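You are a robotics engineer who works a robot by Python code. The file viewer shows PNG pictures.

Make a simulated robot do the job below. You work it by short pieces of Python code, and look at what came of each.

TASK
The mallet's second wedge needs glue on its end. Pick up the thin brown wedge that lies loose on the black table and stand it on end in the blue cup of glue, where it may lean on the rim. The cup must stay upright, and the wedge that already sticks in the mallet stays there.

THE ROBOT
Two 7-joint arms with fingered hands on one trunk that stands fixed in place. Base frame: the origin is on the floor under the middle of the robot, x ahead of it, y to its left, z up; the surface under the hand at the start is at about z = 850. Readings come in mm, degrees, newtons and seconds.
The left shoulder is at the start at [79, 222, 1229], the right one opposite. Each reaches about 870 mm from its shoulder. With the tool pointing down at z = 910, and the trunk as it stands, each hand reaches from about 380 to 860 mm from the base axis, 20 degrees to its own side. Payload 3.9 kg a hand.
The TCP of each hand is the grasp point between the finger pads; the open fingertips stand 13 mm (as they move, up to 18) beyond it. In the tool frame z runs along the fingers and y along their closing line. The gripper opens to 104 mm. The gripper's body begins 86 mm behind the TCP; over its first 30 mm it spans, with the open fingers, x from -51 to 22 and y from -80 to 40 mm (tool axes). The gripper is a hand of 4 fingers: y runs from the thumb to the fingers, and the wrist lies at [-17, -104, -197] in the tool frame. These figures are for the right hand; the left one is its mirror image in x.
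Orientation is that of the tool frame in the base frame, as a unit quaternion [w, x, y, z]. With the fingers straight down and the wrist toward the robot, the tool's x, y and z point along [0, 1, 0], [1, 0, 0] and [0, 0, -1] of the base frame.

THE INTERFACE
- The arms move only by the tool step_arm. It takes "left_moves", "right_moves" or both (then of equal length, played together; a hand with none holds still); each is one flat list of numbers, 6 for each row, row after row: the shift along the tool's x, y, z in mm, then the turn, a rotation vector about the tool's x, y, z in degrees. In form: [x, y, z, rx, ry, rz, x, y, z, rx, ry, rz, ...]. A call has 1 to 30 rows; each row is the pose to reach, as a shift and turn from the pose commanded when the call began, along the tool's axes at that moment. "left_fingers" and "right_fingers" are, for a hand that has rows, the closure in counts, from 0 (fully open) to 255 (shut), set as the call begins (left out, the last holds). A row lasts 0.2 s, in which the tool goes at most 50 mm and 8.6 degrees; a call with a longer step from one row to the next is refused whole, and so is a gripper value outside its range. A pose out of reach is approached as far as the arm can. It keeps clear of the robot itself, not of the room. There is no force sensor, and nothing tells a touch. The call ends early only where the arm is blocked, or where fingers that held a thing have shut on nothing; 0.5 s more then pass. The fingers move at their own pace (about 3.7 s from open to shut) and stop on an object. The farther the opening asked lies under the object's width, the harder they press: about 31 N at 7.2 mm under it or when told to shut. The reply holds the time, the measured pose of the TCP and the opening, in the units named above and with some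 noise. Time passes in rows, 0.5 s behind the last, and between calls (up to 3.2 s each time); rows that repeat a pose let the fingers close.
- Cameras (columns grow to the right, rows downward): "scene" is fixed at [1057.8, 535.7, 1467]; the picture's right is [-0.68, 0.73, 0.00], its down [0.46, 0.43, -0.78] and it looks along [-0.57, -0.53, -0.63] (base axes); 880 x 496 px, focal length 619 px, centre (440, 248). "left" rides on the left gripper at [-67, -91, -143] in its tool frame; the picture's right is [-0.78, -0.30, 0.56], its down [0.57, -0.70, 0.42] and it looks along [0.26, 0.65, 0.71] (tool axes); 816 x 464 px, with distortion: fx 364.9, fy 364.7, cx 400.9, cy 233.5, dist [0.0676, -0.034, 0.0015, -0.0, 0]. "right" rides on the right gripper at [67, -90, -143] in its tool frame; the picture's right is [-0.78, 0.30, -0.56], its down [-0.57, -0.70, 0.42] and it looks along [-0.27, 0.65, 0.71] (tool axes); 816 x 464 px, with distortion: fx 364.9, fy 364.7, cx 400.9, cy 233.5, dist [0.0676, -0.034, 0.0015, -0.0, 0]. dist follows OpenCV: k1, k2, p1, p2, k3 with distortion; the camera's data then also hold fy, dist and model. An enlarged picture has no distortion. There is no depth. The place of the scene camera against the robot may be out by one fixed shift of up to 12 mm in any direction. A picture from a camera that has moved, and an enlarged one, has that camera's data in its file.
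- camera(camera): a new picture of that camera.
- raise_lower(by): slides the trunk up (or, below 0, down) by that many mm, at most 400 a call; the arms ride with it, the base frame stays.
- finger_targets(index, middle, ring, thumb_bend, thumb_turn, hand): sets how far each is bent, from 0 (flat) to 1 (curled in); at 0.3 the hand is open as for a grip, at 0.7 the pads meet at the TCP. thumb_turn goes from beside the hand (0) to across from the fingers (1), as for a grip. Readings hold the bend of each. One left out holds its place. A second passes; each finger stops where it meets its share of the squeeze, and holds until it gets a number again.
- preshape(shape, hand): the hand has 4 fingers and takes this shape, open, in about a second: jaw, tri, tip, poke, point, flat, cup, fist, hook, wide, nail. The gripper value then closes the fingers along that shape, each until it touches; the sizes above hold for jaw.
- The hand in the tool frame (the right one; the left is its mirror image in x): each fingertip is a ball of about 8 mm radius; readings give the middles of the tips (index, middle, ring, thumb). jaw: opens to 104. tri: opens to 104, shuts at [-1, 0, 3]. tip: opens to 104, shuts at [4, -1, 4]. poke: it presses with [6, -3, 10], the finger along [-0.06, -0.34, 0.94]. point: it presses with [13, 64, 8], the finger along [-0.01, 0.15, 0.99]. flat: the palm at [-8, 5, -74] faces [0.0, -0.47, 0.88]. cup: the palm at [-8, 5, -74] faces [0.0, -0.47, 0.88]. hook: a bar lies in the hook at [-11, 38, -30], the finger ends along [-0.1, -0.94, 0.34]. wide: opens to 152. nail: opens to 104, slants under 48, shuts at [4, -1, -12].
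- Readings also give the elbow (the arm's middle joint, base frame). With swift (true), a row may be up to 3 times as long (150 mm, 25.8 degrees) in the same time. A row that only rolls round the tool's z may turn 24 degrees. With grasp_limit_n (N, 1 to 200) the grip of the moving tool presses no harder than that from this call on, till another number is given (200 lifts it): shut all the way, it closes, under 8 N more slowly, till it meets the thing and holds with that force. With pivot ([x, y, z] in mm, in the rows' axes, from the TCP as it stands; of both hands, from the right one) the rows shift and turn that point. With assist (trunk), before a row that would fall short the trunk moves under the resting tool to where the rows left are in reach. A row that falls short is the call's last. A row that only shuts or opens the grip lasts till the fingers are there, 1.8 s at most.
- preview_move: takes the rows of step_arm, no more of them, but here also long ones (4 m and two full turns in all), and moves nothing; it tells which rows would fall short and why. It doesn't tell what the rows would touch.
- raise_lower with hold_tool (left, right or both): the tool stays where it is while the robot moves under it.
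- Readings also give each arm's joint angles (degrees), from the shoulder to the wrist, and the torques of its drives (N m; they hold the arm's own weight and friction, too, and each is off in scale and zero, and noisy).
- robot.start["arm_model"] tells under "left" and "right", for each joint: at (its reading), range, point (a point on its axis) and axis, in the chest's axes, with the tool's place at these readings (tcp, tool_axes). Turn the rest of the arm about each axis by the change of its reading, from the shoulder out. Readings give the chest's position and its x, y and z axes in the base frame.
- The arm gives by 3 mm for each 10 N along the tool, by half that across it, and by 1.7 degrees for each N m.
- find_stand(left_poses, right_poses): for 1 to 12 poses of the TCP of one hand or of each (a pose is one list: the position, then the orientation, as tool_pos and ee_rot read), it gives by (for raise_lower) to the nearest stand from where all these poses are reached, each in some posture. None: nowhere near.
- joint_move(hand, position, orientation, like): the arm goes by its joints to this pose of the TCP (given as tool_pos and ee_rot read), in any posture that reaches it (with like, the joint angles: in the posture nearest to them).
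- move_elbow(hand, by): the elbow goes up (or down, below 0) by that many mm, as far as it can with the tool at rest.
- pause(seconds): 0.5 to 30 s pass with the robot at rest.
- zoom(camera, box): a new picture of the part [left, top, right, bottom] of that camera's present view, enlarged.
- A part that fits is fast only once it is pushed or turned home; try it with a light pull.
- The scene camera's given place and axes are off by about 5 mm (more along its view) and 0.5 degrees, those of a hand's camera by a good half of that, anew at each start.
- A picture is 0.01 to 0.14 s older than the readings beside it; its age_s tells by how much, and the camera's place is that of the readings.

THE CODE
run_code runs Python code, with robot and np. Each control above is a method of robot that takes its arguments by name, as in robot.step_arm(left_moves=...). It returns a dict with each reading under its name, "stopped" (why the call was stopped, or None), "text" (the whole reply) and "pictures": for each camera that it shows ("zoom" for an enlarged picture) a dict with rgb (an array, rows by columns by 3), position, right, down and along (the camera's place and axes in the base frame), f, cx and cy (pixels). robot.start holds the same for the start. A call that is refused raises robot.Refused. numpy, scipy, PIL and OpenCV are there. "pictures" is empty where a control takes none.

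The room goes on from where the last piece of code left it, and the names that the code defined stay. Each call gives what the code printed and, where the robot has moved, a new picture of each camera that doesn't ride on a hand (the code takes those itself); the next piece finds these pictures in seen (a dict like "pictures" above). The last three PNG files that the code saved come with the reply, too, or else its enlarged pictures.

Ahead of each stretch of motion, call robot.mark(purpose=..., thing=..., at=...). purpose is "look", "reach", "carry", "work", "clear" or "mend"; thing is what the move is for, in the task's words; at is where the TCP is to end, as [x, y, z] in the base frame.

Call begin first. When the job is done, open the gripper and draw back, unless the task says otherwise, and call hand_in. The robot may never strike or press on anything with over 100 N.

Request:
begin()

```text
The code runs in /workdir/runs/start0.
clock: 0.0
left_tool_pos: [530.2, 295.0, 1116.7]
left_ee_rot: [-0.001, 0.707, 0.707, 0.0]
left_grip_width: 103.8
left_shape: jaw
left_bend: [0.3, 0.3, 0.3, 0.3, 0.98]
left_fingertips: [[-11.9, 59.1, 3.3], [11.2, 59.9, 4.1], [34.8, 60.6, 0.1], [0.0, -60.4, 1.0]]
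left_joint angles: [25.5, 36.3, 3.5, 127.9, 35.8, -111.1, 25.9]
left_joint torques: [11.13, 6.21, 4.38, 5.34, -0.73, 0.58, 0.01]
left_elbow: [221.6, 381.7, 1037.8]
right_tool_pos: [603.2, -62.0, 1120.1]
right_ee_rot: [0.0, 0.707, 0.707, 0.0]
right_grip_width: 103.6
right_shape: jaw
right_bend: [0.3, 0.3, 0.3, 0.3, 0.98]
right_fingertips: [[11.4, 58.7, 2.8], [-10.9, 60.7, 4.4], [-35.7, 59.5, 0.5], [0.0, -60.4, 0.7]]
right_joint angles: [73.4, 50.9, -47.5, 95.0, -122.5, 87.4, -127.5]
right_joint torques: [14.8, 5.17, 9.23, -0.17, 0.32, -0.53, 0.06]
right_elbow: [336.9, -369.7, 1234.2]
trunk travel left (down, up): [-680.0, 260.0]
chest position: [-0.9, 0.2, 1227.5]
chest axes: [[1.0, -0.0002, -0.0002], [0.0002, 1.0, 0.0], [0.0002, 0.0, 1.0]]
at 0 s; pictures: scene
```

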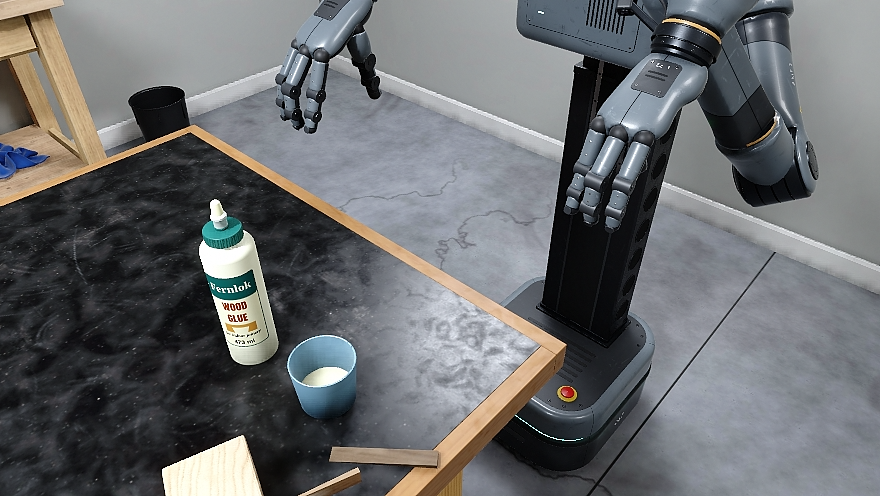

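```python
from PIL import Image
print(robot.start.keys())
for k,v in robot.start['pictures']['scene'].items():
    if k!='rgb': print(k,v)
print(robot.start['arm_model'])
def save(p,n): Image.fromarray(p['rgb']).save(n)
z=robot.zoom(camera='scene',box=[280,396,480,496]); Z1=z['pictures']['zoom']; save(Z1,'z1.png')
L0=robot.camera(camera='left')['pictures']['left']; save(L0,'l0.png')
R0=robot.camera(camera='right')['pictures']['right']; save(R0,'r0.png')
for P in (Z1,L0,R0):
    print({k:v for k,v in P.items() if k!='rgb'}, P['rgb'].shape)
```

```text
dict_keys(['stopped', 'text', 'clock', 'left_tool_pos', 'left_ee_rot', 'left_grip_width', 'left_shape', 'left_bend', 'left_fingertips', 'left_joint angles', 'left_joint torques', 'left_elbow', 'right_tool_pos', 'right_ee_rot', 'right_grip_width', 'right_shape', 'right_bend', 'right_fingertips', 'right_joint angles', 'right_joint torques', 'right_elbow', 'trunk travel left (down, up)', 'chest position', 'chest axes', 'pictures', 'arm_model'])
position [1057.8  535.7 1467. ]
right [-0.6792  0.7339  0.    ]
down [ 0.4622  0.4277 -0.7768]
along [-0.5701 -0.5276 -0.6297]
f 619.1
cx 440.0
cy 248.0
age_s 0.113
{'left': {'at': [25.53, 36.27, 3.53, 127.9, 35.76, -111.09, 25.89], 'range': [[-66.0, 170.0], [-23.0, 147.0], [-147.0, 147.0], [2.0, 144.0], [-164.0, 164.0], [-115.0, 115.0], [-172.0, 172.0]], 'point': [[69.8, 153.5, 0.1], [78.6, 222.4, 2.0], [114.0, 271.4, -60.3], [223.0, 383.3, -192.3], [298.4, 350.7, -114.6], [425.0, 311.7, 85.3], [458.1, 311.7, 41.4]], 'axis': [[0.0001, -0.9553, -0.2956], [0.9022, -0.1274, 0.412], [-0.4075, -0.5643, 0.718], [0.1963, -0.8219, -0.5347], [-0.4535, 0.4074, -0.7927], [-0.3489, -0.8996, -0.2627], [-0.602, 0.0002, 0.7985]], 'slides': [False, False, False, False, False, False, False], 'tcp': [529.4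, 294.8, -111.2], 'tool_axes': [[0.0003, 1.0, -0.0001], [1.0, -0.0003, 0.0002], [0.0002, -0.0001, -1.0]]}, 'right': {'at': [73.42, 50.86, -47.49, 95.01, -122.48, 87.44, -127.48], 'range': [[-66.0, 170.0], [-23.0, 147.0], [-147.0, 147.0], [2.0, 144.0], [-164.0, 164.0], [-115.0, 115.0], [-172.0, 172.0]], 'point': [[69.8, -153.6, 0.1], [89.4, -218.8, 14.1], [158.6, -270.8, 8.6], [337.5, -370.1, 5.6], [418.6, -299.5, 40.6], [498.4, -78.4, 87.8], [531.5, -78.4, 43.9]], 'axis': [[-0.0001, -0.9554, 0.2955], [-0.2852, -0.2832, -0.9157], [0.7977, -0.5998, -0.0629], [-0.1488, -0.2969, 0.9432], [0.5126, 0.7926, 0.3303], [-0.6335, 0.6088, -0.4776], [0.602, -0.0001, -0.7985]], 'slides': [False, False, False, False, False, False, False], 'tcp': [602.9, -61.6, -108.7], 'tool_axes': [[0.0003, 1.0, 0.0001], [1.0, -0.0003, 0.0002], [0.0002, 0.0001, -1.0]]}}
{'position': array([1057.8,  535.7, 1467. ]), 'right': array([-0.6792,  0.7339,  0.    ]), 'down': array([ 0.4622,  0.4277, -0.7768]), 'along': array([-0.5701, -0.5276, -0.6297]), 'f': 2724.0, 'cx': 704.0, 'cy': -595.2, 'age_s': 0.113} (496, 880, 3)
{'position': array([ 439.4,  227.7, 1257.3]), 'right': array([-0.2992, -0.775 , -0.5568]), 'down': array([-0.6997,  0.5749, -0.4243]), 'along': array([ 0.6488,  0.2627, -0.7142]), 'f': 364.9, 'cx': 400.9, 'cy': 233.5, 'fy': 364.7, 'dist': array([ 0.0676, -0.034 ,  0.0015, -0.    ,  0.    ]), 'model': 'radial', 'age_s': 0.018} (464, 816, 3)
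{'position': array([ 515.1,    5.8, 1261.4]), 'right': array([ 0.2963, -0.7761,  0.5567]), 'down': array([-0.7018, -0.5723, -0.4243]), 'along': array([ 0.6478, -0.2649, -0.7142]), 'f': 364.9, 'cx': 400.9, 'cy': 233.5, 'fy': 364.7, 'dist': array([ 0.0676, -0.034 ,  0.0015, -0.    ,  0.    ]), 'model': 'radial', 'age_s': 0.022} (464, 816, 3)
at 0 s; pictures: z1.png, l0.png, r0.png
```

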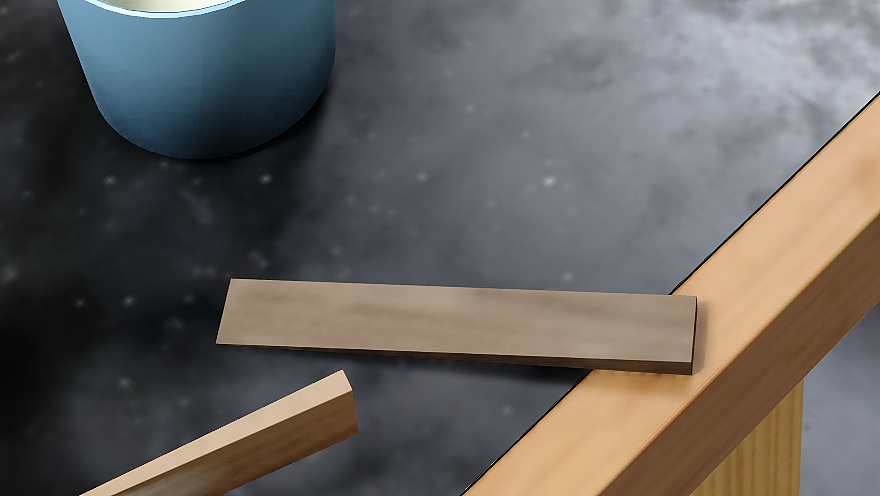

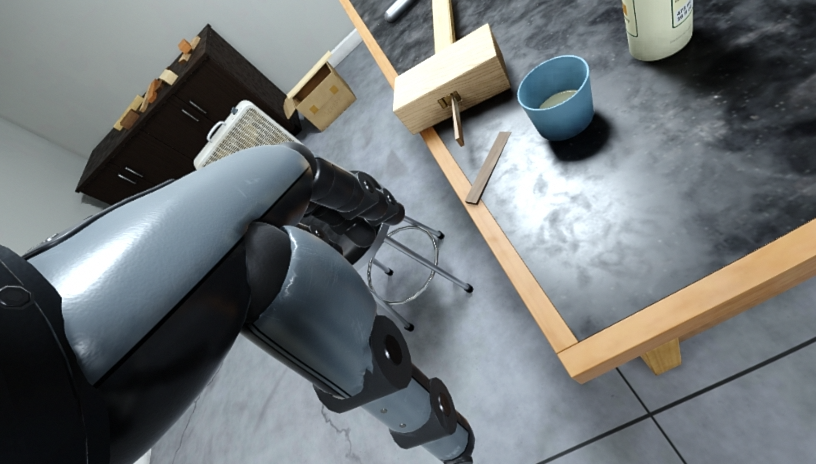

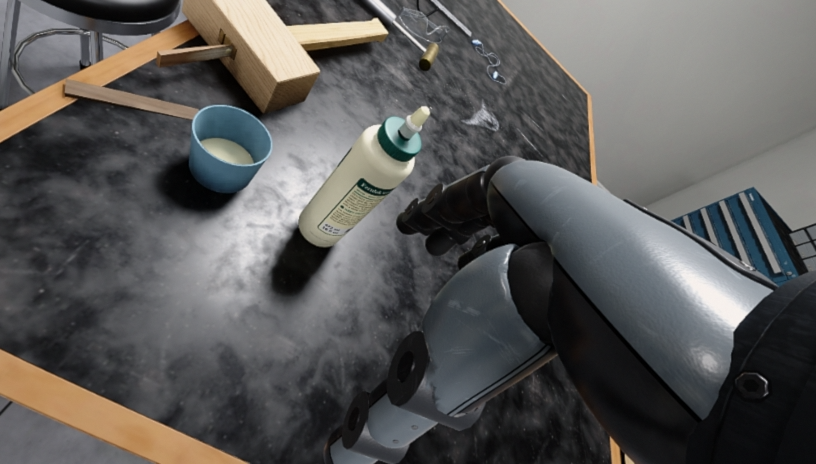

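```python
ZL=robot.zoom(camera='left',box=[400,100,600,214])['pictures']['zoom']; save(ZL,'zl.png')
ZR=robot.zoom(camera='right',box=[40,30,300,178])['pictures']['zoom']; save(ZR,'zr.png')
ZC=robot.zoom(camera='scene',box=[240,325,420,426])['pictures']['zoom']; save(ZC,'zc.png')
for P in (ZL,ZR,ZC):
    print({k:v for k,v in P.items() if k!='rgb'}, P['rgb'].shape)
```

```text
{'position': array([ 439.4,  227.7, 1257.3]), 'right': array([-0.2992, -0.775 , -0.5568]), 'down': array([-0.6997,  0.5749, -0.4243]), 'along': array([ 0.6488,  0.2627, -0.7142]), 'f': 1477.7, 'cx': 13.0, 'cy': 537.2, 'age_s': 0.018} (459, 816, 3)
{'position': array([ 515.1,    5.8, 1261.4]), 'right': array([ 0.2963, -0.7761,  0.5567]), 'down': array([-0.7018, -0.5723, -0.4243]), 'along': array([ 0.6478, -0.2649, -0.7142]), 'f': 1148.5, 'cx': 1115.2, 'cy': 629.7, 'age_s': 0.022} (459, 816, 3)
{'position': array([1057.8,  535.7, 1467. ]), 'right': array([-0.6792,  0.7339,  0.    ]), 'down': array([ 0.4622,  0.4277, -0.7768]), 'along': array([-0.5701, -0.5276, -0.6297]), 'f': 3026.7, 'cx': 977.8, 'cy': -375.3, 'age_s': 0.113} (496, 880, 3)
at 0 s; pictures: zl.png, zr.png, zc.png
```

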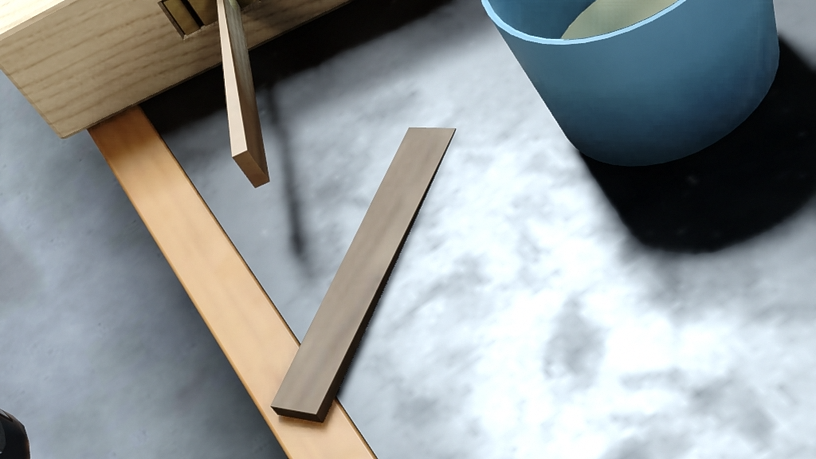

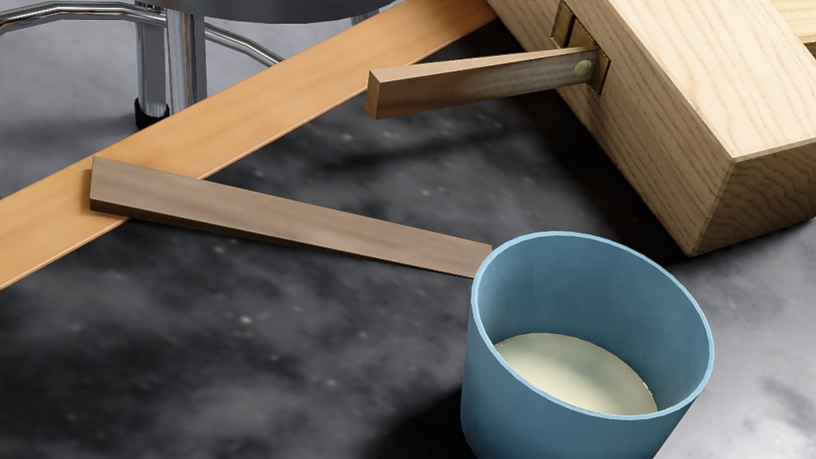

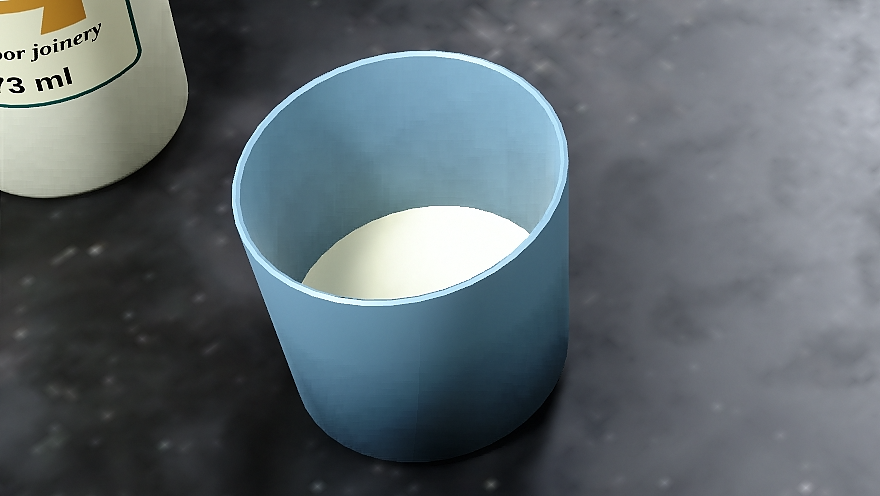

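```python
import cv2
from scipy.spatial.transform import Rotation as Rot
from scipy.optimize import least_squares
np.set_printoptions(precision=2,suppress=True,linewidth=160)
def ray(P,u,v):
    if 'dist' in P and P.get('dist') is not None:
        K=np.array([[P['f'],0,P['cx']],[0,P.get('fy',P['f']),P['cy']],[0,0,1]])
        x,y=cv2.undistortPoints(np.array([[[u,v]]],float),K,np.array(P['dist']))[0,0]
    else:
        x=(u-P['cx'])/P['f'];y=(v-P['cy'])/P['f']
    d=x*np.array(P['right'])+y*np.array(P['down'])+np.array(P['along'])
    return np.array(P['position'],float),d/np.linalg.norm(d)
def proj(P,X):
    X=np.atleast_2d(X)-np.array(P['position'])
    x=X@np.array(P['right']);y=X@np.array(P['down']);z=X@np.array(P['along'])
    x=x/z;y=y/z
    if 'dist' in P and P.get('dist') is not None:
        k1,k2,p1,p2,k3=P['dist'];r2=x*x+y*y;s=1+k1*r2+k2*r2*r2+k3*r2**3
        x,y=x*s+2*p1*x*y+p2*(r2+2*x*x),y*s+p1*(r2+2*y*y)+2*p2*x*y
    return np.stack([P['cx']+P['f']*x,P['cy']+P.get('fy',P['f'])*y],-1)
def tri(obs):
    A=np.zeros((3,3));b=np.zeros(3);rs=[]
    for P,uv in obs:
        o,d=ray(P,*uv);M=np.eye(3)-np.outer(d,d);A+=M;b+=M@o;rs.append((o,M))
    X=np.linalg.solve(A,b)
    return X,[round(float(np.linalg.norm(M@(X-o))),1) for o,M in rs]
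def onz(P,uv,z):
    o,d=ray(P,*uv);return o+d*(z-o[2])/d[2]
pts={
'thick_near_top':[(Z1,(696,296)),(ZL,(318,414)),(ZR,(90,199))],
'thick_far_top':[(Z1,(692,362)),(ZL,(271,406)),(ZR,(93,155))],
'thin_near':[(Z1,(231,279)),(ZL,(456,128))],
'thin_far':[(Z1,(216,344)),(ZL,(409,127)),(ZR,(491,244))],
'thick_near_bot':[(ZL,(323,422)),(ZR,(91,210))],
'mw_top_a':[(Z1,(343,370)),(ZL,(247,151)),(ZR,(380,83))],
'mw_top_b':[(Z1,(352,390)),(ZL,(232,156)),(ZR,(369,70))],
}
for k,o in pts.items():
    print(k,tri(o), 'LR',tri([a for a in o if a[0] is not Z1]) if len([a for a in o if a[0] is not Z1])==2 else None)
    print('    ',[onz(P,uv,853) for P,uv in o])
ZL2=robot.zoom(camera='left',box=[470,45,650,146])['pictures']['zoom']; save(ZL2,'zl2.png')
ZR2=robot.zoom(camera='right',box=[140,98,320,199])['pictures']['zoom']; save(ZR2,'zr2.png')
ZL3=robot.zoom(camera='left',box=[340,10,600,156])['pictures']['zoom']; save(ZL3,'zl3.png')
```

```text
thick_near_top (array([768.25, 258.81, 849.37]), [4.7, 3.7, 1.2]) LR (array([766.54, 255.31, 853.71]), [0.8, 0.8])
     [array([768.19, 264.89, 853.  ]), array([768.13, 255.62, 853.  ]), array([766.07, 255.22, 853.  ])]
thick_far_top (array([783.15, 270.87, 849.97]), [5.0, 3.9, 1.4]) LR (array([781.52, 267.2 , 854.14]), [0.9, 0.9])
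     [array([782.52, 276.85, 853.  ]), array([783.58, 267.59, 853.  ]), array([781.29, 267.35, 853.  ])]
thin_near (array([843.17, 162.92, 844.1 ]), [5.3, 5.3]) LR None
     [array([845.57, 174.02, 853.  ]), array([838.  , 159.49, 853.  ])]
thin_far (array([858.85, 173.88, 843.91]), [6.3, 4.6, 1.8]) LR (array([855.92, 170.45, 849.61]), [0.4, 0.4])
     [array([860.05, 185.71, 853.  ]), array([853.04, 171.  , 853.  ]), array([852.58, 168.88, 853.  ])]
thick_near_bot (array([766.98, 255.77, 847.77]), [1.0, 1.0]) LR (array([766.98, 255.77, 847.77]), [1.0, 1.0])
     [array([763.97, 255.72, 853.  ]), array([762.72, 251.99, 853.  ])]
mw_top_a (array([856.7 , 225.65, 885.95]), [6.1, 4.3, 2.0]) LR (array([855.  , 222.06, 889.85]), [0.8, 0.8])
     [array([843.18, 214.56, 853.  ]), array([897.96, 221.69, 853.  ]), array([887.58, 242.93, 853.  ])]
mw_top_b (array([858.76, 231.19, 886.34]), [6.2, 4.7, 1.7]) LR (array([856.  , 227.21, 891.24]), [1.0, 1.0])
     [array([845.3 , 220.32, 853.  ]), array([901.17, 227.43, 853.  ]), array([889.75, 249.32, 853.  ])]
at 0 s; pictures: zl2.png, zr2.png, zl3.png
```

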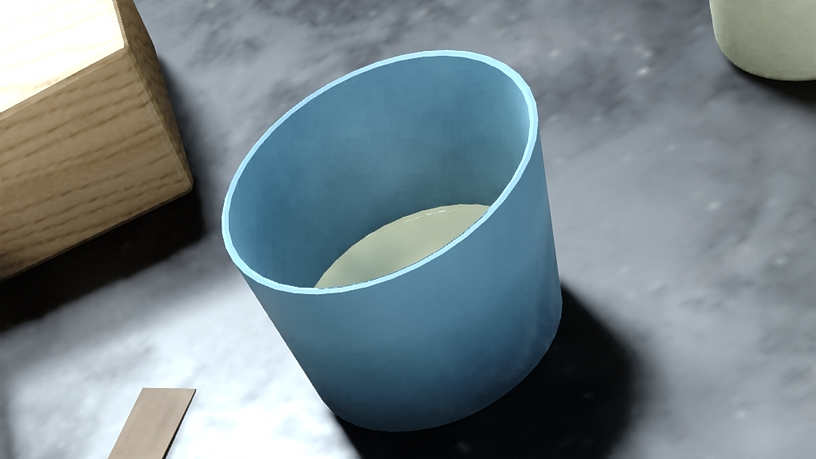

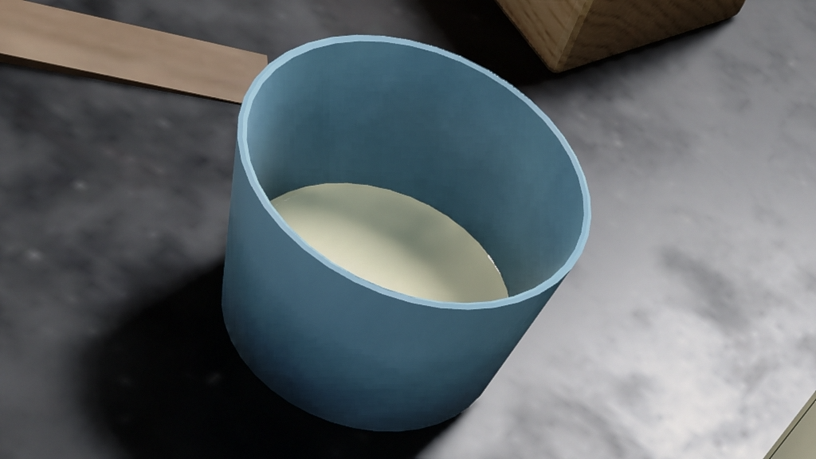

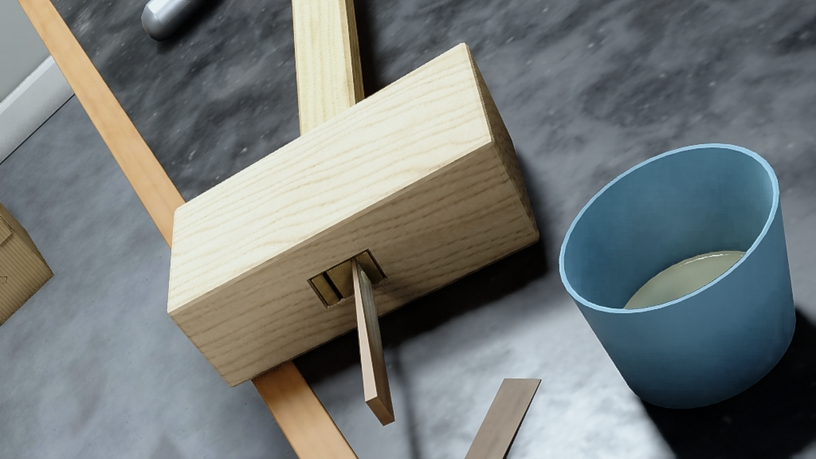

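```python
rimL=[(222,228),(240,165),(290,110),(360,68),(445,50),(505,66),(537,115),(525,175),(480,228),(400,274),(320,294),(250,277)]
rimR=[(238,130),(255,75),(300,44),(360,35),(440,52),(520,95),(572,150),(591,215),(570,272),(520,302),(460,309),(380,295),(300,246),(255,190)]
rimS=[(232,200),(252,135),(320,76),(420,51),(500,65),(550,105),(569,160),(545,228),(480,279),(370,306),(290,288),(245,243)]
def fitc(sets,z0=None,x0=(800,100,915,38)):
    def f(p):
        r=[]
        for P,us in sets:
            for uv in us:
                X=onz(P,uv,p[2] if z0 is None else z0); r.append(np.hypot(X[0]-p[0],X[1]-p[1])-p[3])
        return r
    s=least_squares(f,x0);return s.x,np.std(s.fun)
print(fitc([(ZL2,rimL),(ZR2,rimR)]))
for s in [(ZL2,rimL),(ZR2,rimR),(ZC,rimS)]:
    for z in (910,915,920): print(z,fitc([s],z))
botL=[(335,413),(365,428),(410,431),(470,418),(525,380),(555,340)]
botR=[(226,330),(255,375),(310,413),(380,431),(440,422),(470,405)]
print('bot',fitc([(ZL2,botL),(ZR2,botR)],None,(800,100,850,33)),fitc([(ZL2,botL),(ZR2,botR)],848))
print('mallet corner bot',tri([(ZL2,(192,190)),(ZR2,(555,72))]))
print('mallet corner top',tri([(ZL3,(493,142)),(ZR,(733,160))]))
print('mallet other', onz(ZL3,(233,386),848), onz(ZL3,(168,313),910))
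S0=robot.start['pictures']['scene']
print('bottle top',tri([(S0,(215,201)),(R0,(425,109))]), 'bottle base', onz(S0,(254,348),843),onz(R0,(320,228),848),onz(L0,(660,40),848))
print('table corner',tri([(S0,(565,345)),(L0,(557,354))]), onz(L0,(557,354),848), onz(ZL,(88,130),848),onz(ZL,(288,458),848), onz(ZL,(375,457),848))
```

```text
(array([798.66, 101.2 , 917.75,  39.84]), np.float64(0.567957711905631))
910 (array([807.41,  98.53, 914.71,  40.89]), np.float64(0.37755190760671986))
915 (array([802.12, 100.39, 915.  ,  40.3 ]), np.float64(0.37211637769612826))
920 (array([796.82, 102.25, 915.  ,  39.71]), np.float64(0.3666808477848116))
910 (array([804.56, 103.19, 915.  ,  40.61]), np.float64(0.43141460142809945))
915 (array([800.44, 101.81, 915.  ,  40.03]), np.float64(0.42527608929905775))
920 (array([796.32, 100.42, 915.  ,  39.46]), np.float64(0.4191375775749966))
910 (array([799.7 , 109.17, 914.99,  39.64]), np.float64(0.22351493400400615))
915 (array([802.01, 113.  , 915.  ,  39.29]), np.float64(0.2215085162839938))
920 (array([804.33, 116.83, 915.  ,  38.93]), np.float64(0.2195020986314523))
bot (array([798.68, 101.35, 850.61,  34.24]), np.float64(0.194872528514795)) (array([799.81, 101.23, 915.  ,  33.62]), np.float64(0.39829321133481144))
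mallet corner bot (array([918.98, 115.78, 849.06]), [0.2, 0.2])
mallet corner top (array([917.07, 115.14, 912.86]), [0.3, 0.3])
mallet other [987.34 280.88 848.  ] [989.85 281.96 910.  ]
bottle top (array([ 814.68,  -31.72, 1080.62]), [4.7, 4.7]) bottle base [817.03 -25.36 843.  ] [810.12 -36.36 848.  ] [813.64 -36.97 848.  ]
table corner (array([545.84, 277.8 , 858.38]), [5.3, 5.3]) [550.97 274.17 848.  ] [980.14 270.19 848.  ] [764.04 272.83 848.  ] [742.81 248.3  848.  ]
at 0 s; pictures: none, as the robot has not moved
```

```python
thick=np.array([774.0,261.3,850]); thin=np.array([848.5,164.6,850])
u=(thin-thick); Lw=np.linalg.norm(u); u/=Lw; w=np.array([-u[1],u[0],0]); dn=np.array([0,0,-1.])
print(u,w,Lw)
def quat(R):
    q=Rot.from_matrix(R).as_quat(); return [float(q[3]),float(q[0]),float(q[1]),float(q[2])]
def Rq(q): return Rot.from_quat([q[1],q[2],q[3],q[0]]).as_matrix()
def Rgrasp(a,u=u,w=w):
    a=np.radians(a); z=dn*np.cos(a)+u*np.sin(a); y=w; return np.stack([np.cross(y,z),y,z],1)
for a in (0,5,10,20,30):
    for s in (15,25,40):
        p=thick+u*s+[0,0,0]
        r=robot.find_stand(left_poses=[list(map(float,p))+quat(Rgrasp(a))])
        print(a,s,r['text'])
H=robot.zoom(camera='scene',box=[500,100,740,235])['pictures']['zoom']; save(H,'h.png')
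H2=robot.zoom(camera='scene',box=[230,20,440,138])['pictures']['zoom']; save(H2,'h2.png')
```

```text
[ 0.61 -0.79  0.  ] [0.79 0.61 0.  ] 122.07022568996915
0 15 by: None
0 25 by: None
0 40 by: None
5 15 by: -200.0
5 25 by: -200.0
5 40 by: None
10 15 by: -200.0
10 25 by: -200.0
10 40 by: -200.0
20 15 by: -200.0
20 25 by: -200.0
20 40 by: -200.0
30 15 by: -200.0
30 25 by: -200.0
30 40 by: -200.0
at 0 s; pictures: scene, h.png, h2.png
```

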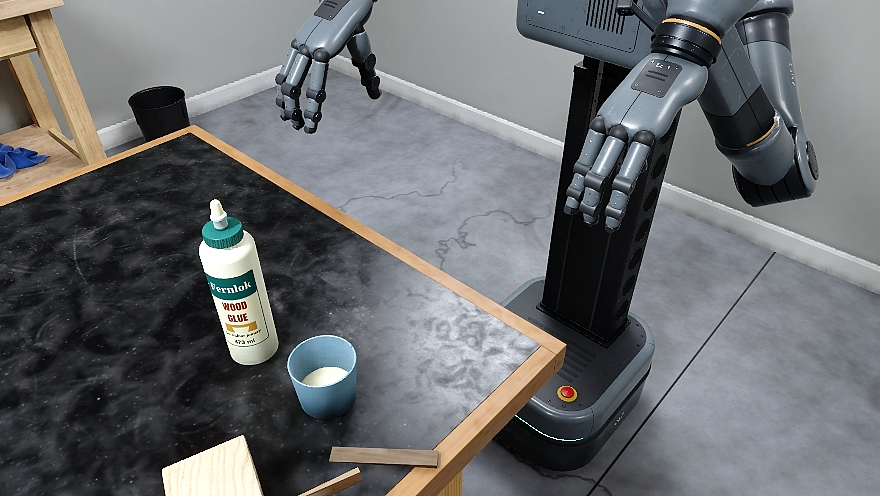

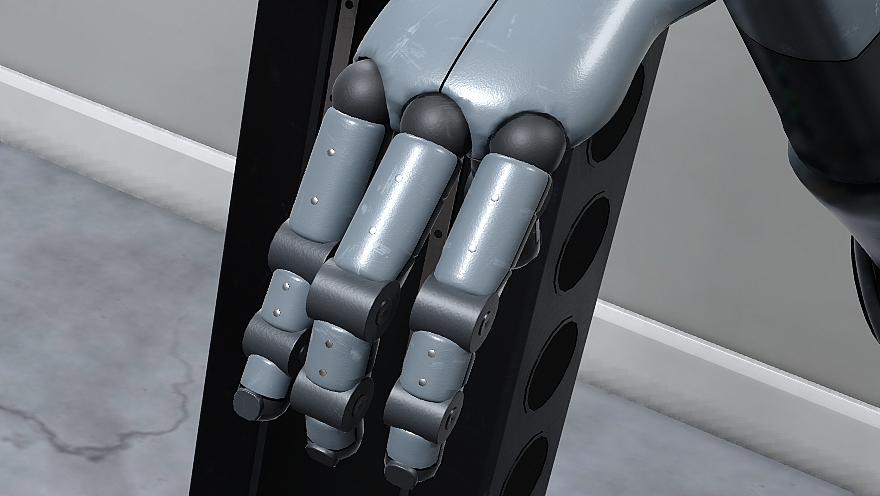

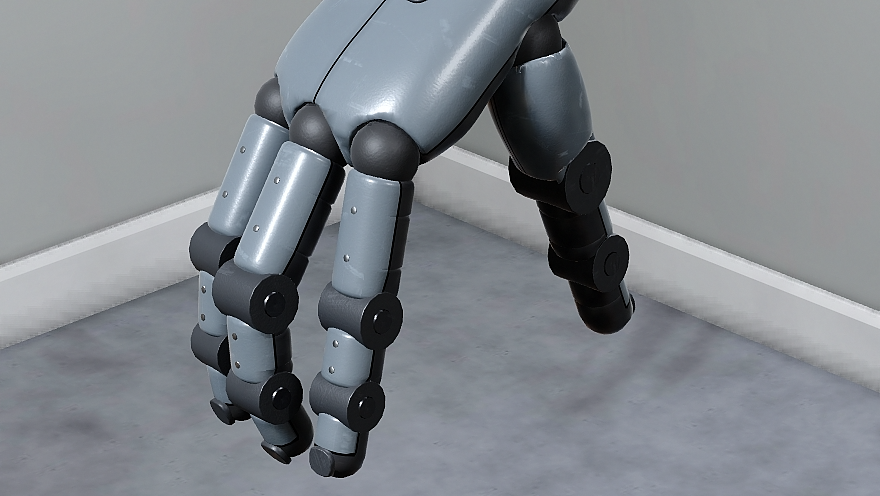

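```python
AM=robot.start['arm_model']['left']
q0=np.array(AM['at']);PT=np.array(AM['point']);AX=np.array(AM['axis']);RG=np.array(AM['range'])
AX=AX/np.linalg.norm(AX,axis=1)[:,None]
T0=np.array(AM['tcp']);RT0=np.array(AM['tool_axes']).T
def fk(q,cz=1227.5):
    R=np.eye(3);t=np.zeros(3);ps=[]
    for i in range(7):
        ps.append(R@PT[i]+t)
        Ri=Rot.from_rotvec(AX[i]*np.radians(q[i]-q0[i])).as_matrix()
        t=R@(PT[i]-Ri@PT[i])+t;R=R@Ri
    c=np.array([-0.9,0.2,cz])
    return R@T0+t+c,R@RT0,np.array(ps)+c
def ik(p,R,qs,cz=1227.5,reg=0.01,m=2):
    def f(q):
        a,b,_=fk(q,cz)
        return np.r_[a-p,np.degrees(Rot.from_matrix(b@R.T).as_rotvec())*4,(q-qs)*reg]
    s=least_squares(f,np.clip(qs,RG[:,0]+m+.01,RG[:,1]-m-.01),bounds=(RG[:,0]+m,RG[:,1]-m))
    return s.x,np.linalg.norm(s.fun[:6])
for a in (0,5,10,15,20,30,40):
    for dz in (0,-50,-100,-150,-200):
        p=thick+u*20+[0,0,0]
        q,e=ik(p,Rgrasp(a),q0,1227.5+dz)
        print(a,dz,q.round(0),round(e,1),fk(q,1227.5+dz)[2][3].round(0))
```

```text
0 0 [ 63.  14. -47.  23.  21. -56.  69.] 0.0 [ 352.  218. 1118.]
0 -50 [ 59.  17. -33.  37.  11. -67.  65.] 0.0 [ 348.  239. 1061.]
0 -100 [ 60.  19. -30.  44.  10. -74.  62.] 0.0 [ 350.  249. 1018.]
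0 -150 [ 62.  20. -28.  48.  11. -80.  60.] 0.0 [356. 254. 982.]
0 -200 [ 66.  22. -27.  49.  13. -85.  58.] 0.0 [363. 256. 953.]
5 0 [ 56.  15. -33.  33.  10. -57.  69.] 0.0 [ 339.  237. 1094.]
5 -50 [ 55.  18. -28.  43.   9. -66.  65.] 0.0 [ 337.  252. 1044.]
5 -100 [ 56.  19. -26.  50.   9. -73.  63.] 0.0 [ 341.  260. 1002.]
5 -150 [ 59.  21. -24.  53.  11. -79.  61.] 0.0 [348. 265. 967.]
5 -200 [ 62.  22. -23.  55.  13. -84.  59.] 0.0 [356. 266. 938.]
10 0 [ 51.  16. -27.  39.   7. -56.  68.] 0.0 [ 327.  250. 1077.]
10 -50 [ 51.  18. -24.  49.   8. -64.  66.] 0.0 [ 327.  261. 1029.]
10 -100 [ 52.  20. -22.  54.   9. -71.  63.] 0.0 [331. 268. 988.]
10 -150 [ 55.  21. -21.  58.  11. -77.  62.] 0.0 [339. 273. 953.]
10 -200 [ 59.  23. -20.  60.  12. -82.  60.] 0.0 [348. 274. 923.]
15 0 [ 48.  16. -22.  44.   6. -54.  68.] 0.0 [ 316.  257. 1063.]
15 -50 [ 48.  18. -20.  53.   7. -62.  65.] 0.0 [ 316.  267. 1015.]
15 -100 [ 49.  20. -19.  58.   8. -69.  64.] 0.0 [322. 274. 975.]
15 -150 [ 52.  21. -17.  62.  10. -75.  62.] 0.0 [330. 278. 940.]
15 -200 [ 56.  23. -17.  64.  12. -80.  61.] 0.0 [341. 280. 909.]
20 0 [ 44.  16. -18.  48.   5. -51.  67.] 0.0 [ 306.  260. 1050.]
20 -50 [ 44.  17. -16.  56.   7. -59.  65.] 0.0 [ 306.  270. 1003.]
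20 -100 [ 46.  19. -15.  62.   8. -66.  64.] 0.0 [312. 276. 962.]
20 -150 [ 49.  21. -14.  65.  10. -72.  63.] 0.0 [321. 281. 927.]
20 -200 [ 53.  22. -14.  67.  12. -78.  62.] 0.0 [332. 284. 896.]
30 0 [ 39.  13.  -8.  53.   5. -45.  63.] 0.0 [ 287.  258. 1030.]
30 -50 [ 39.  15.  -8.  61.   7. -53.  63.] 0.0 [288. 267. 982.]
30 -100 [ 41.  17.  -8.  67.   9. -60.  63.] 0.0 [294. 275. 940.]
30 -150 [ 44.  19.  -8.  71.  11. -66.  63.] 0.0 [304. 281. 903.]
30 -200 [ 47.  21.  -7.  73.  13. -72.  63.] 0.0 [316. 285. 871.]
40 0 [ 36.   9.   2.  55.   9. -38.  56.] 0.0 [ 274.  247. 1015.]
40 -50 [ 36.  11.   0.  64.   9. -46.  58.] 0.0 [273. 256. 966.]
40 -100 [ 37.  13.  -0.  70.  11. -53.  59.] 0.0 [278. 265. 922.]
40 -150 [ 39.  15.  -1.  74.  12. -60.  61.] 0.0 [287. 272. 883.]
40 -200 [ 42.  17.  -1.  77.  14. -66.  62.] 0.0 [300. 279. 848.]
at 0 s; pictures: none, as the robot has not moved
```

```python
cur_p=np.array([530.,295.,1116.7]); cur_R=np.array([[0,1,0],[1,0,0],[0,0,-1.]])
def rows_to(poses,p0=None,R0=None):
    p0=cur_p if p0 is None else p0; R0=cur_R if R0 is None else R0
    out=[]
    for p,R in poses:
        out+=list(R0.T@(np.array(p)-p0))+list(np.degrees(Rot.from_matrix(R0.T@R).as_rotvec()))
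    return [float(round(x,3)) for x in out]
for a in (0,10,20,30):
    p=thick+u*20
    r=robot.preview_move(left_moves=rows_to([(p+[0,0,70],Rgrasp(a)),(p,Rgrasp(a))]))
    print(a,r['text'])
robot.mark(purpose='reach',thing='thin brown wedge',at=[786,245,852])
r=robot.preshape(shape='nail',hand='left'); print(r['text'])
H=robot.zoom(camera='scene',box=[500,100,740,235])['pictures']['zoom']; save(H,'h.png')
L1=robot.camera(camera='left')['pictures']['left']; save(L1,'l1.png')
```

```text
0 every row is in reach
left fingertips at the last pose, as now bent (base frame): [[840.0, 272.0, 846.0], [827.0, 291.0, 845.0], [812.0, 310.0, 849.0], [738.0, 209.0, 848.0]]
10 every row is in reach
left fingertips at the last pose, as now bent (base frame): [[840.0, 272.0, 848.0], [827.0, 290.0, 843.0], [812.0, 309.0, 843.0], [738.0, 209.0, 848.0]]
20 every row is in reach
left fingertips at the last pose, as now bent (base frame): [[840.0, 272.0, 851.0], [828.0, 289.0, 842.0], [813.0, 308.0, 837.0], [739.0, 208.0, 848.0]]
30 every row is in reach
left fingertips at the last pose, as now bent (base frame): [[840.0, 272.0, 853.0], [829.0, 288.0, 840.0], [815.0, 306.0, 832.0], [739.0, 208.0, 848.0]]
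clock: 0.9
left_tool_pos: [530.1, 295.2, 1116.8]
left_ee_rot: [-0.001, 0.707, 0.707, 0.0]
left_grip_width: 98.1
left_shape: nail
left_bend: [0.32, 0.9, 0.92, 0.3, 0.98]
left_fingertips: [[-11.6, 57.8, 3.7], [10.9, -2.8, -41.0], [30.2, -7.6, -48.8], [0.0, -60.4, 1.0]]
left_joint angles: [25.5, 36.3, 3.5, 127.9, 35.8, -111.1, 25.9]
left_joint torques: [11.08, 6.34, 4.28, 5.29, -0.72, 0.55, 0.01]
left_elbow: [221.6, 381.7, 1037.8]
right_tool_pos: [603.2, -61.8, 1120.1]
right_ee_rot: [0.0, 0.707, 0.707, 0.0]
right_grip_width: 103.6
right_shape: jaw
right_bend: [0.3, 0.3, 0.3, 0.3, 0.98]
right_fingertips: [[11.4, 58.7, 2.8], [-10.9, 60.7, 4.4], [-35.7, 59.5, 0.5], [0.0, -60.4, 0.7]]
right_joint angles: [73.4, 50.9, -47.5, 95.0, -122.5, 87.4, -127.5]
right_joint torques: [14.98, 4.32, 8.95, 0.1, 0.21, -0.47, 0.13]
right_elbow: [336.9, -369.7, 1234.2]
trunk travel left (down, up): [-680.0, 260.0]
chest position: [-0.9, 0.2, 1227.5]
chest axes: [[1.0, 0.0001, -0.0001], [-0.0001, 1.0, 0.0], [0.0001, 0.0, 1.0]]
at 1 s; pictures: scene, h.png, l1.png
```

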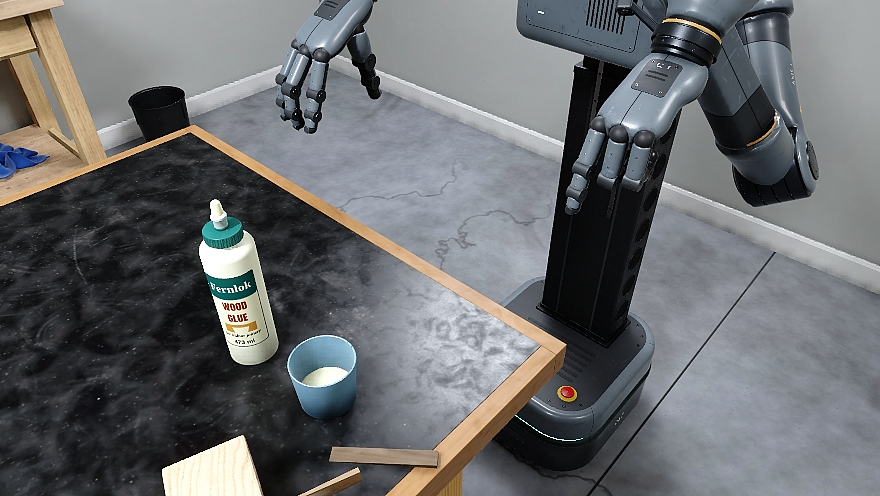

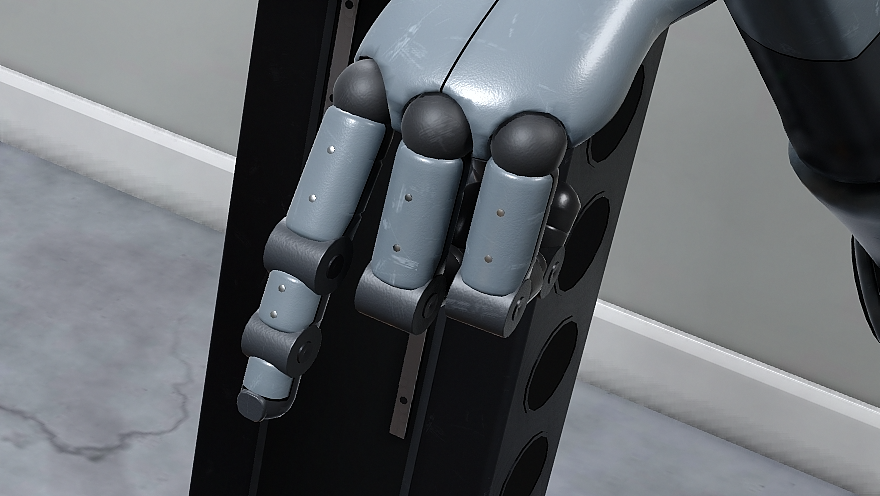

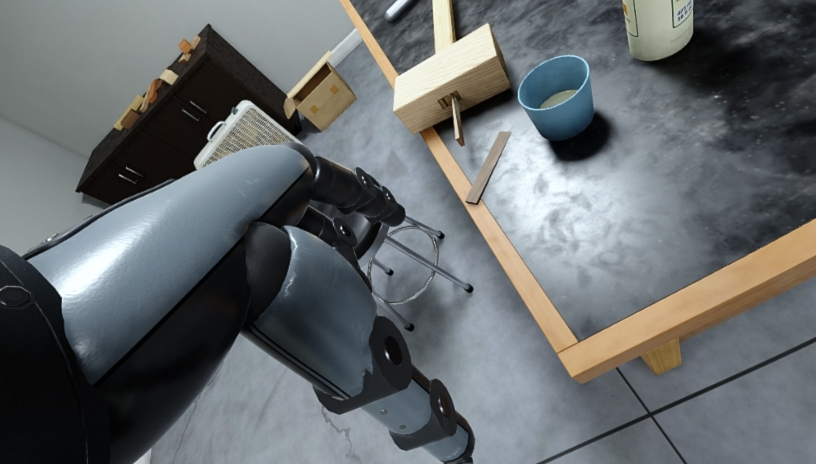

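```python
cup=np.array([799.,101.3,850.])
def Rplace(psi,b):
    psi=np.radians(psi);b=np.radians(b)
    h=np.array([np.cos(psi),np.sin(psi),0]); z=h*np.cos(b)+dn*np.sin(b); y=np.array([np.sin(psi),-np.cos(psi),0])
    return np.stack([np.cross(y,z),y,z],1)
from scipy.spatial.transform import Slerp
def interp(pa,Ra,pb,Rb,n):
    s=Slerp([0,1],Rot.from_matrix([Ra,Rb]))
    return [(pa+(pb-pa)*t,s(t).as_matrix()) for t in np.linspace(0,1,n+1)[1:]]
pg=thick+u*16
for b in (12,25):
  for psi in (-15,0,15,30,45,60,75):
    q,e=ik(pg+[0,0,60],Rgrasp(5),q0)
    Rp=Rplace(psi,b); h=np.array([np.cos(np.radians(psi)),np.sin(np.radians(psi)),0])
    pp=cup+h*45+[0,0,100]
    em=0
    for p,R in interp(pg+[0,0,60],Rgrasp(5),pp+[0,0,90],Rp,8)+interp(pp+[0,0,90],Rp,pp,Rp,2):
        q,e=ik(p,R,q); em=max(em,e)
    r=robot.preview_move(left_moves=rows_to([(pg+[0,0,60],Rgrasp(5)),(pg,Rgrasp(5)),(pg+[0,0,60],Rgrasp(5)),(pp+[0,0,90],Rp),(pp,Rp)]))
    print(b,psi,q.round(0),round(em,1),'elbow',fk(q)[2][3].round(0),'wrist',fk(q)[2][5].round(0),'cam',(pp+Rp@[-67,-91,-143]).round(0),'ang',round(np.degrees(Rot.from_matrix(Rp@Rgrasp(5).T).magnitude())),r['text'].split('\n')[0][:200])
print(proj(S0,[[439.4,227.7+10,1257.3]]))
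H=robot.zoom(camera='scene',box=[570,0,750,101])['pictures']['zoom']; save(H,'h.png')
```

```text
12 -15 [  71.   19. -125.   20.   66.   48.  -30.] 0.3 elbow [ 356.  237. 1129.] wrist [ 687.  239. 1007.] cam [717. 217. 914.] ang 152 left hand would fall short: row 5 (row 5: the arm is stretched; short by 7.0 mm and 0.0 degrees; another posture of the arm reaches the last pose; with assist the robot looks for a place from which th
12 0 [ 49.  18. -36.  34. -32.  23. -12.] 0.0 elbow [ 320.  257. 1067.] wrist [ 655.  206. 1007.] cam [690. 192. 914.] ang 141 every row is in reach
12 15 [ 43.  12. -24.  43. -45.   5. -10.] 0.0 elbow [ 299.  240. 1040.] wrist [ 633.  165. 1007.] cam [670. 161. 914.] ang 131 every row is in reach
12 30 [ 56.  26. -68.  45. -48. -24.  41.] 0.0 elbow [ 332.  282. 1094.] wrist [ 622.  120. 1007.] cam [659. 126. 914.] ang 121 every row is in reach
12 45 [ 59.  20. -73.  42. -30. -42.  32.] 0.0 elbow [ 340.  248. 1097.] wrist [ 624.   73. 1007.] cam [658.  89. 914.] ang 112 every row is in reach
12 60 [ 63.   7. -75.  26. -20. -53.  31.] 0.0 elbow [ 341.  181. 1102.] wrist [ 637.   29. 1007.] cam [666.  53. 914.] ang 103 every row is in reach
12 75 [  78.   -3. -145.   19.   55.  -59.   42.] 13.5 elbow [ 344.  133. 1132.] wrist [ 647.   -1. 1014.] cam [683.  20. 914.] ang 96 left hand would fall short: row 4, 5 (row 4: the arm would meet the other arm; short by 15.0 mm and 8.0 degrees; the last pose is in reach with the trunk moved by -50.0 mm; with assist the robot looks
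25 -15 [  77.   18. -145.   21.   71.   48.  -10.] 2.1 elbow [ 365.  234. 1153.] wrist [ 702.  234. 1049.] cam [713. 218. 950.] ang 150 every row is in reach
25 0 [ 64.  32. -81.  43.  12.  16.  -5.] 0.0 elbow [ 348.  297. 1136.] wrist [ 673.  206. 1048.] cam [686. 192. 950.] ang 138 every row is in reach
25 15 [ 56.  30. -64.  52.   4.  -7.  -7.] 0.0 elbow [ 333.  300. 1105.] wrist [ 650.  169. 1048.] cam [666. 160. 950.] ang 126 every row is in reach
25 30 [ 55.  26. -60.  52. -12. -23.   8.] 0.0 elbow [ 331.  283. 1092.] wrist [ 638.  129. 1048.] cam [656. 124. 950.] ang 115 every row is in reach
25 45 [ 58.  21. -64.  49. -13. -40.  18.] 0.0 elbow [ 339.  257. 1098.] wrist [ 636.   86. 1048.] cam [655.  86. 950.] ang 104 every row is in reach
25 60 [ 62.  13. -66.  37. -11. -52.  23.] 0.0 elbow [ 346.  208. 1106.] wrist [ 646.   44. 1048.] cam [664.  49. 950.] ang 94 every row is in reach
25 75 [  82.   -2. -145.   20.   68.  -54.   41.] 1.2 elbow [ 351.  132. 1151.] wrist [ 664.    8. 1049.] cam [682.  16. 950.] ang 86 every row is in reach
[[634.19   6.48]]
at 1 s; pictures: scene, h.png
```

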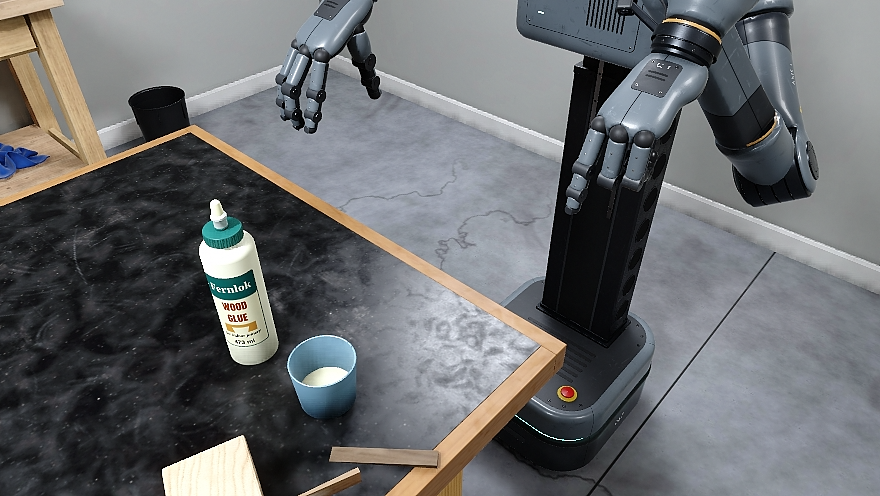

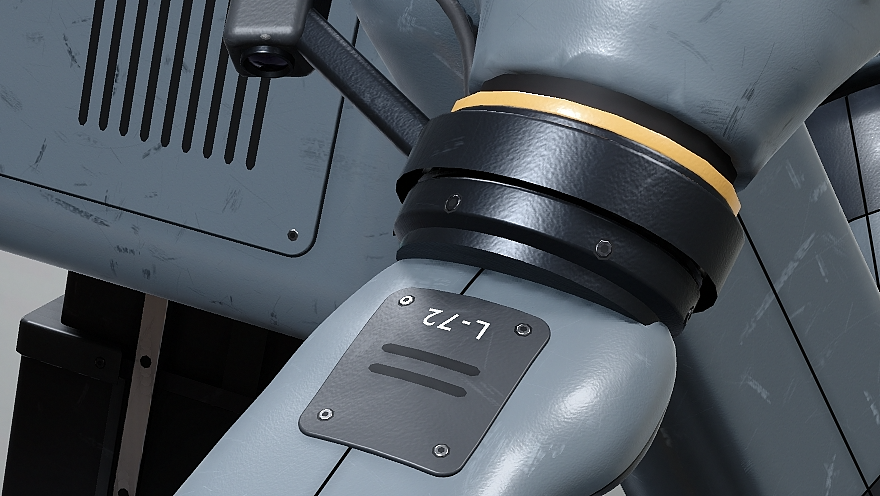

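```python
def bez(ps,t):
    ps=[np.array(p,float) for p in ps]
    while len(ps)>1: ps=[a*(1-t)+b*t for a,b in zip(ps[:-1],ps[1:])]
    return ps[0]
def ease(t): return 0.5-0.5*np.cos(np.pi*t)
def path(ctrl,Ra,Rb,n,r0=0,r1=1):
    s=Slerp([0,1],Rot.from_matrix([Ra,Rb]))
    return [(bez(ctrl,ease(t)),s(ease(np.clip((t-r0)/(r1-r0),0,1))).as_matrix()) for t in np.linspace(0,1,n+1)[1:]]
def steps(poses):
    P=[(cur_p,cur_R)]+poses
    return max(np.linalg.norm(b[0]-a[0]) for a,b in zip(P[:-1],P[1:])),max(np.degrees(Rot.from_matrix(a[1].T@b[1]).magnitude()) for a,b in zip(P[:-1],P[1:]))
def show(r):
    print('stopped',r['stopped'])
    for k in ('clock','left_tool_pos','left_ee_rot','left_grip_width','left_bend','left_fingertips','left_joint angles','left_joint torques','chest position'): print(k,np.array(r[k]).tolist())
    R=Rq(r['left_ee_rot']);p=np.array(r['left_tool_pos'])
    print('index',p+R@np.array(r['left_fingertips'][0]),'thumb',p+R@np.array(r['left_fingertips'][3]),'cmd',cur_p)
def go(poses,**kw):
    global cur_p,cur_R,last
    r=robot.step_arm(left_moves=rows_to(poses),**kw)
    cur_p,cur_R=np.array(poses[-1][0],float),poses[-1][1]; last=r
    show(r); 
    if r['stopped']: print(r['text'])
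    return r
Rg=Rgrasp(8)
G=thick+u*30
pre=G-Rg@np.array([-4,0,0])+[0,0,40]
ps=path([cur_p,cur_p+[150,-30,-40],pre+[0,0,90],pre],cur_R,Rg,15,0,0.9)
print(steps(ps),pre)
print(robot.preview_move(left_moves=rows_to(ps))['text'])
robot.mark(purpose='reach',thing='thin brown wedge',at=[float(x) for x in pre-[0,0,38]])
r=go(ps,left_fingers=178)
L2=robot.camera(camera='left')['pictures']['left']; save(L2,'l2.png')
ZL4=robot.zoom(camera='left',box=[320,180,600,338])['pictures']['zoom']; save(ZL4,'zl4.png')
ZS4=robot.zoom(camera='scene',box=[320,375,535,496])['pictures']['zoom']; save(ZS4,'zs4.png')
```

```text
(np.float64(40.74586765279048), np.float64(4.453066866127915)) [789.89 240.67 889.44]
every row is in reach
left fingertips at the last pose, as now bent (base frame): [[843.0, 266.0, 887.0], [777.0, 252.0, 928.0], [761.0, 265.0, 933.0], [742.0, 204.0, 888.0]]
stopped None
clock 4.2
left_tool_pos [790.1, 240.4, 887.1]
left_ee_rot [0.063, 0.442, 0.894, -0.033]
left_grip_width 31.5
left_bend [0.7, 0.93, 0.95, 0.5, 1.0]
left_fingertips [[-9.7, 22.4, -11.2], [11.3, -2.4, -45.5], [30.1, -6.5, -53.9], [-1.5, -24.3, -12.9]]
left_joint angles [53.4, 17.8, -28.4, 43.9, 9.7, -62.8, 66.9]
left_joint torques [18.64, 4.82, 2.94, 8.21, -1.33, 0.41, 0.05]
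chest position [-0.7, 0.0, 1227.2]
index [812.8  247.65 899.49] thumb [770.61 225.95 900.16] cmd [789.89 240.67 889.44]
at 4 s; pictures: scene, l2.png, zl4.png, zs4.png
```

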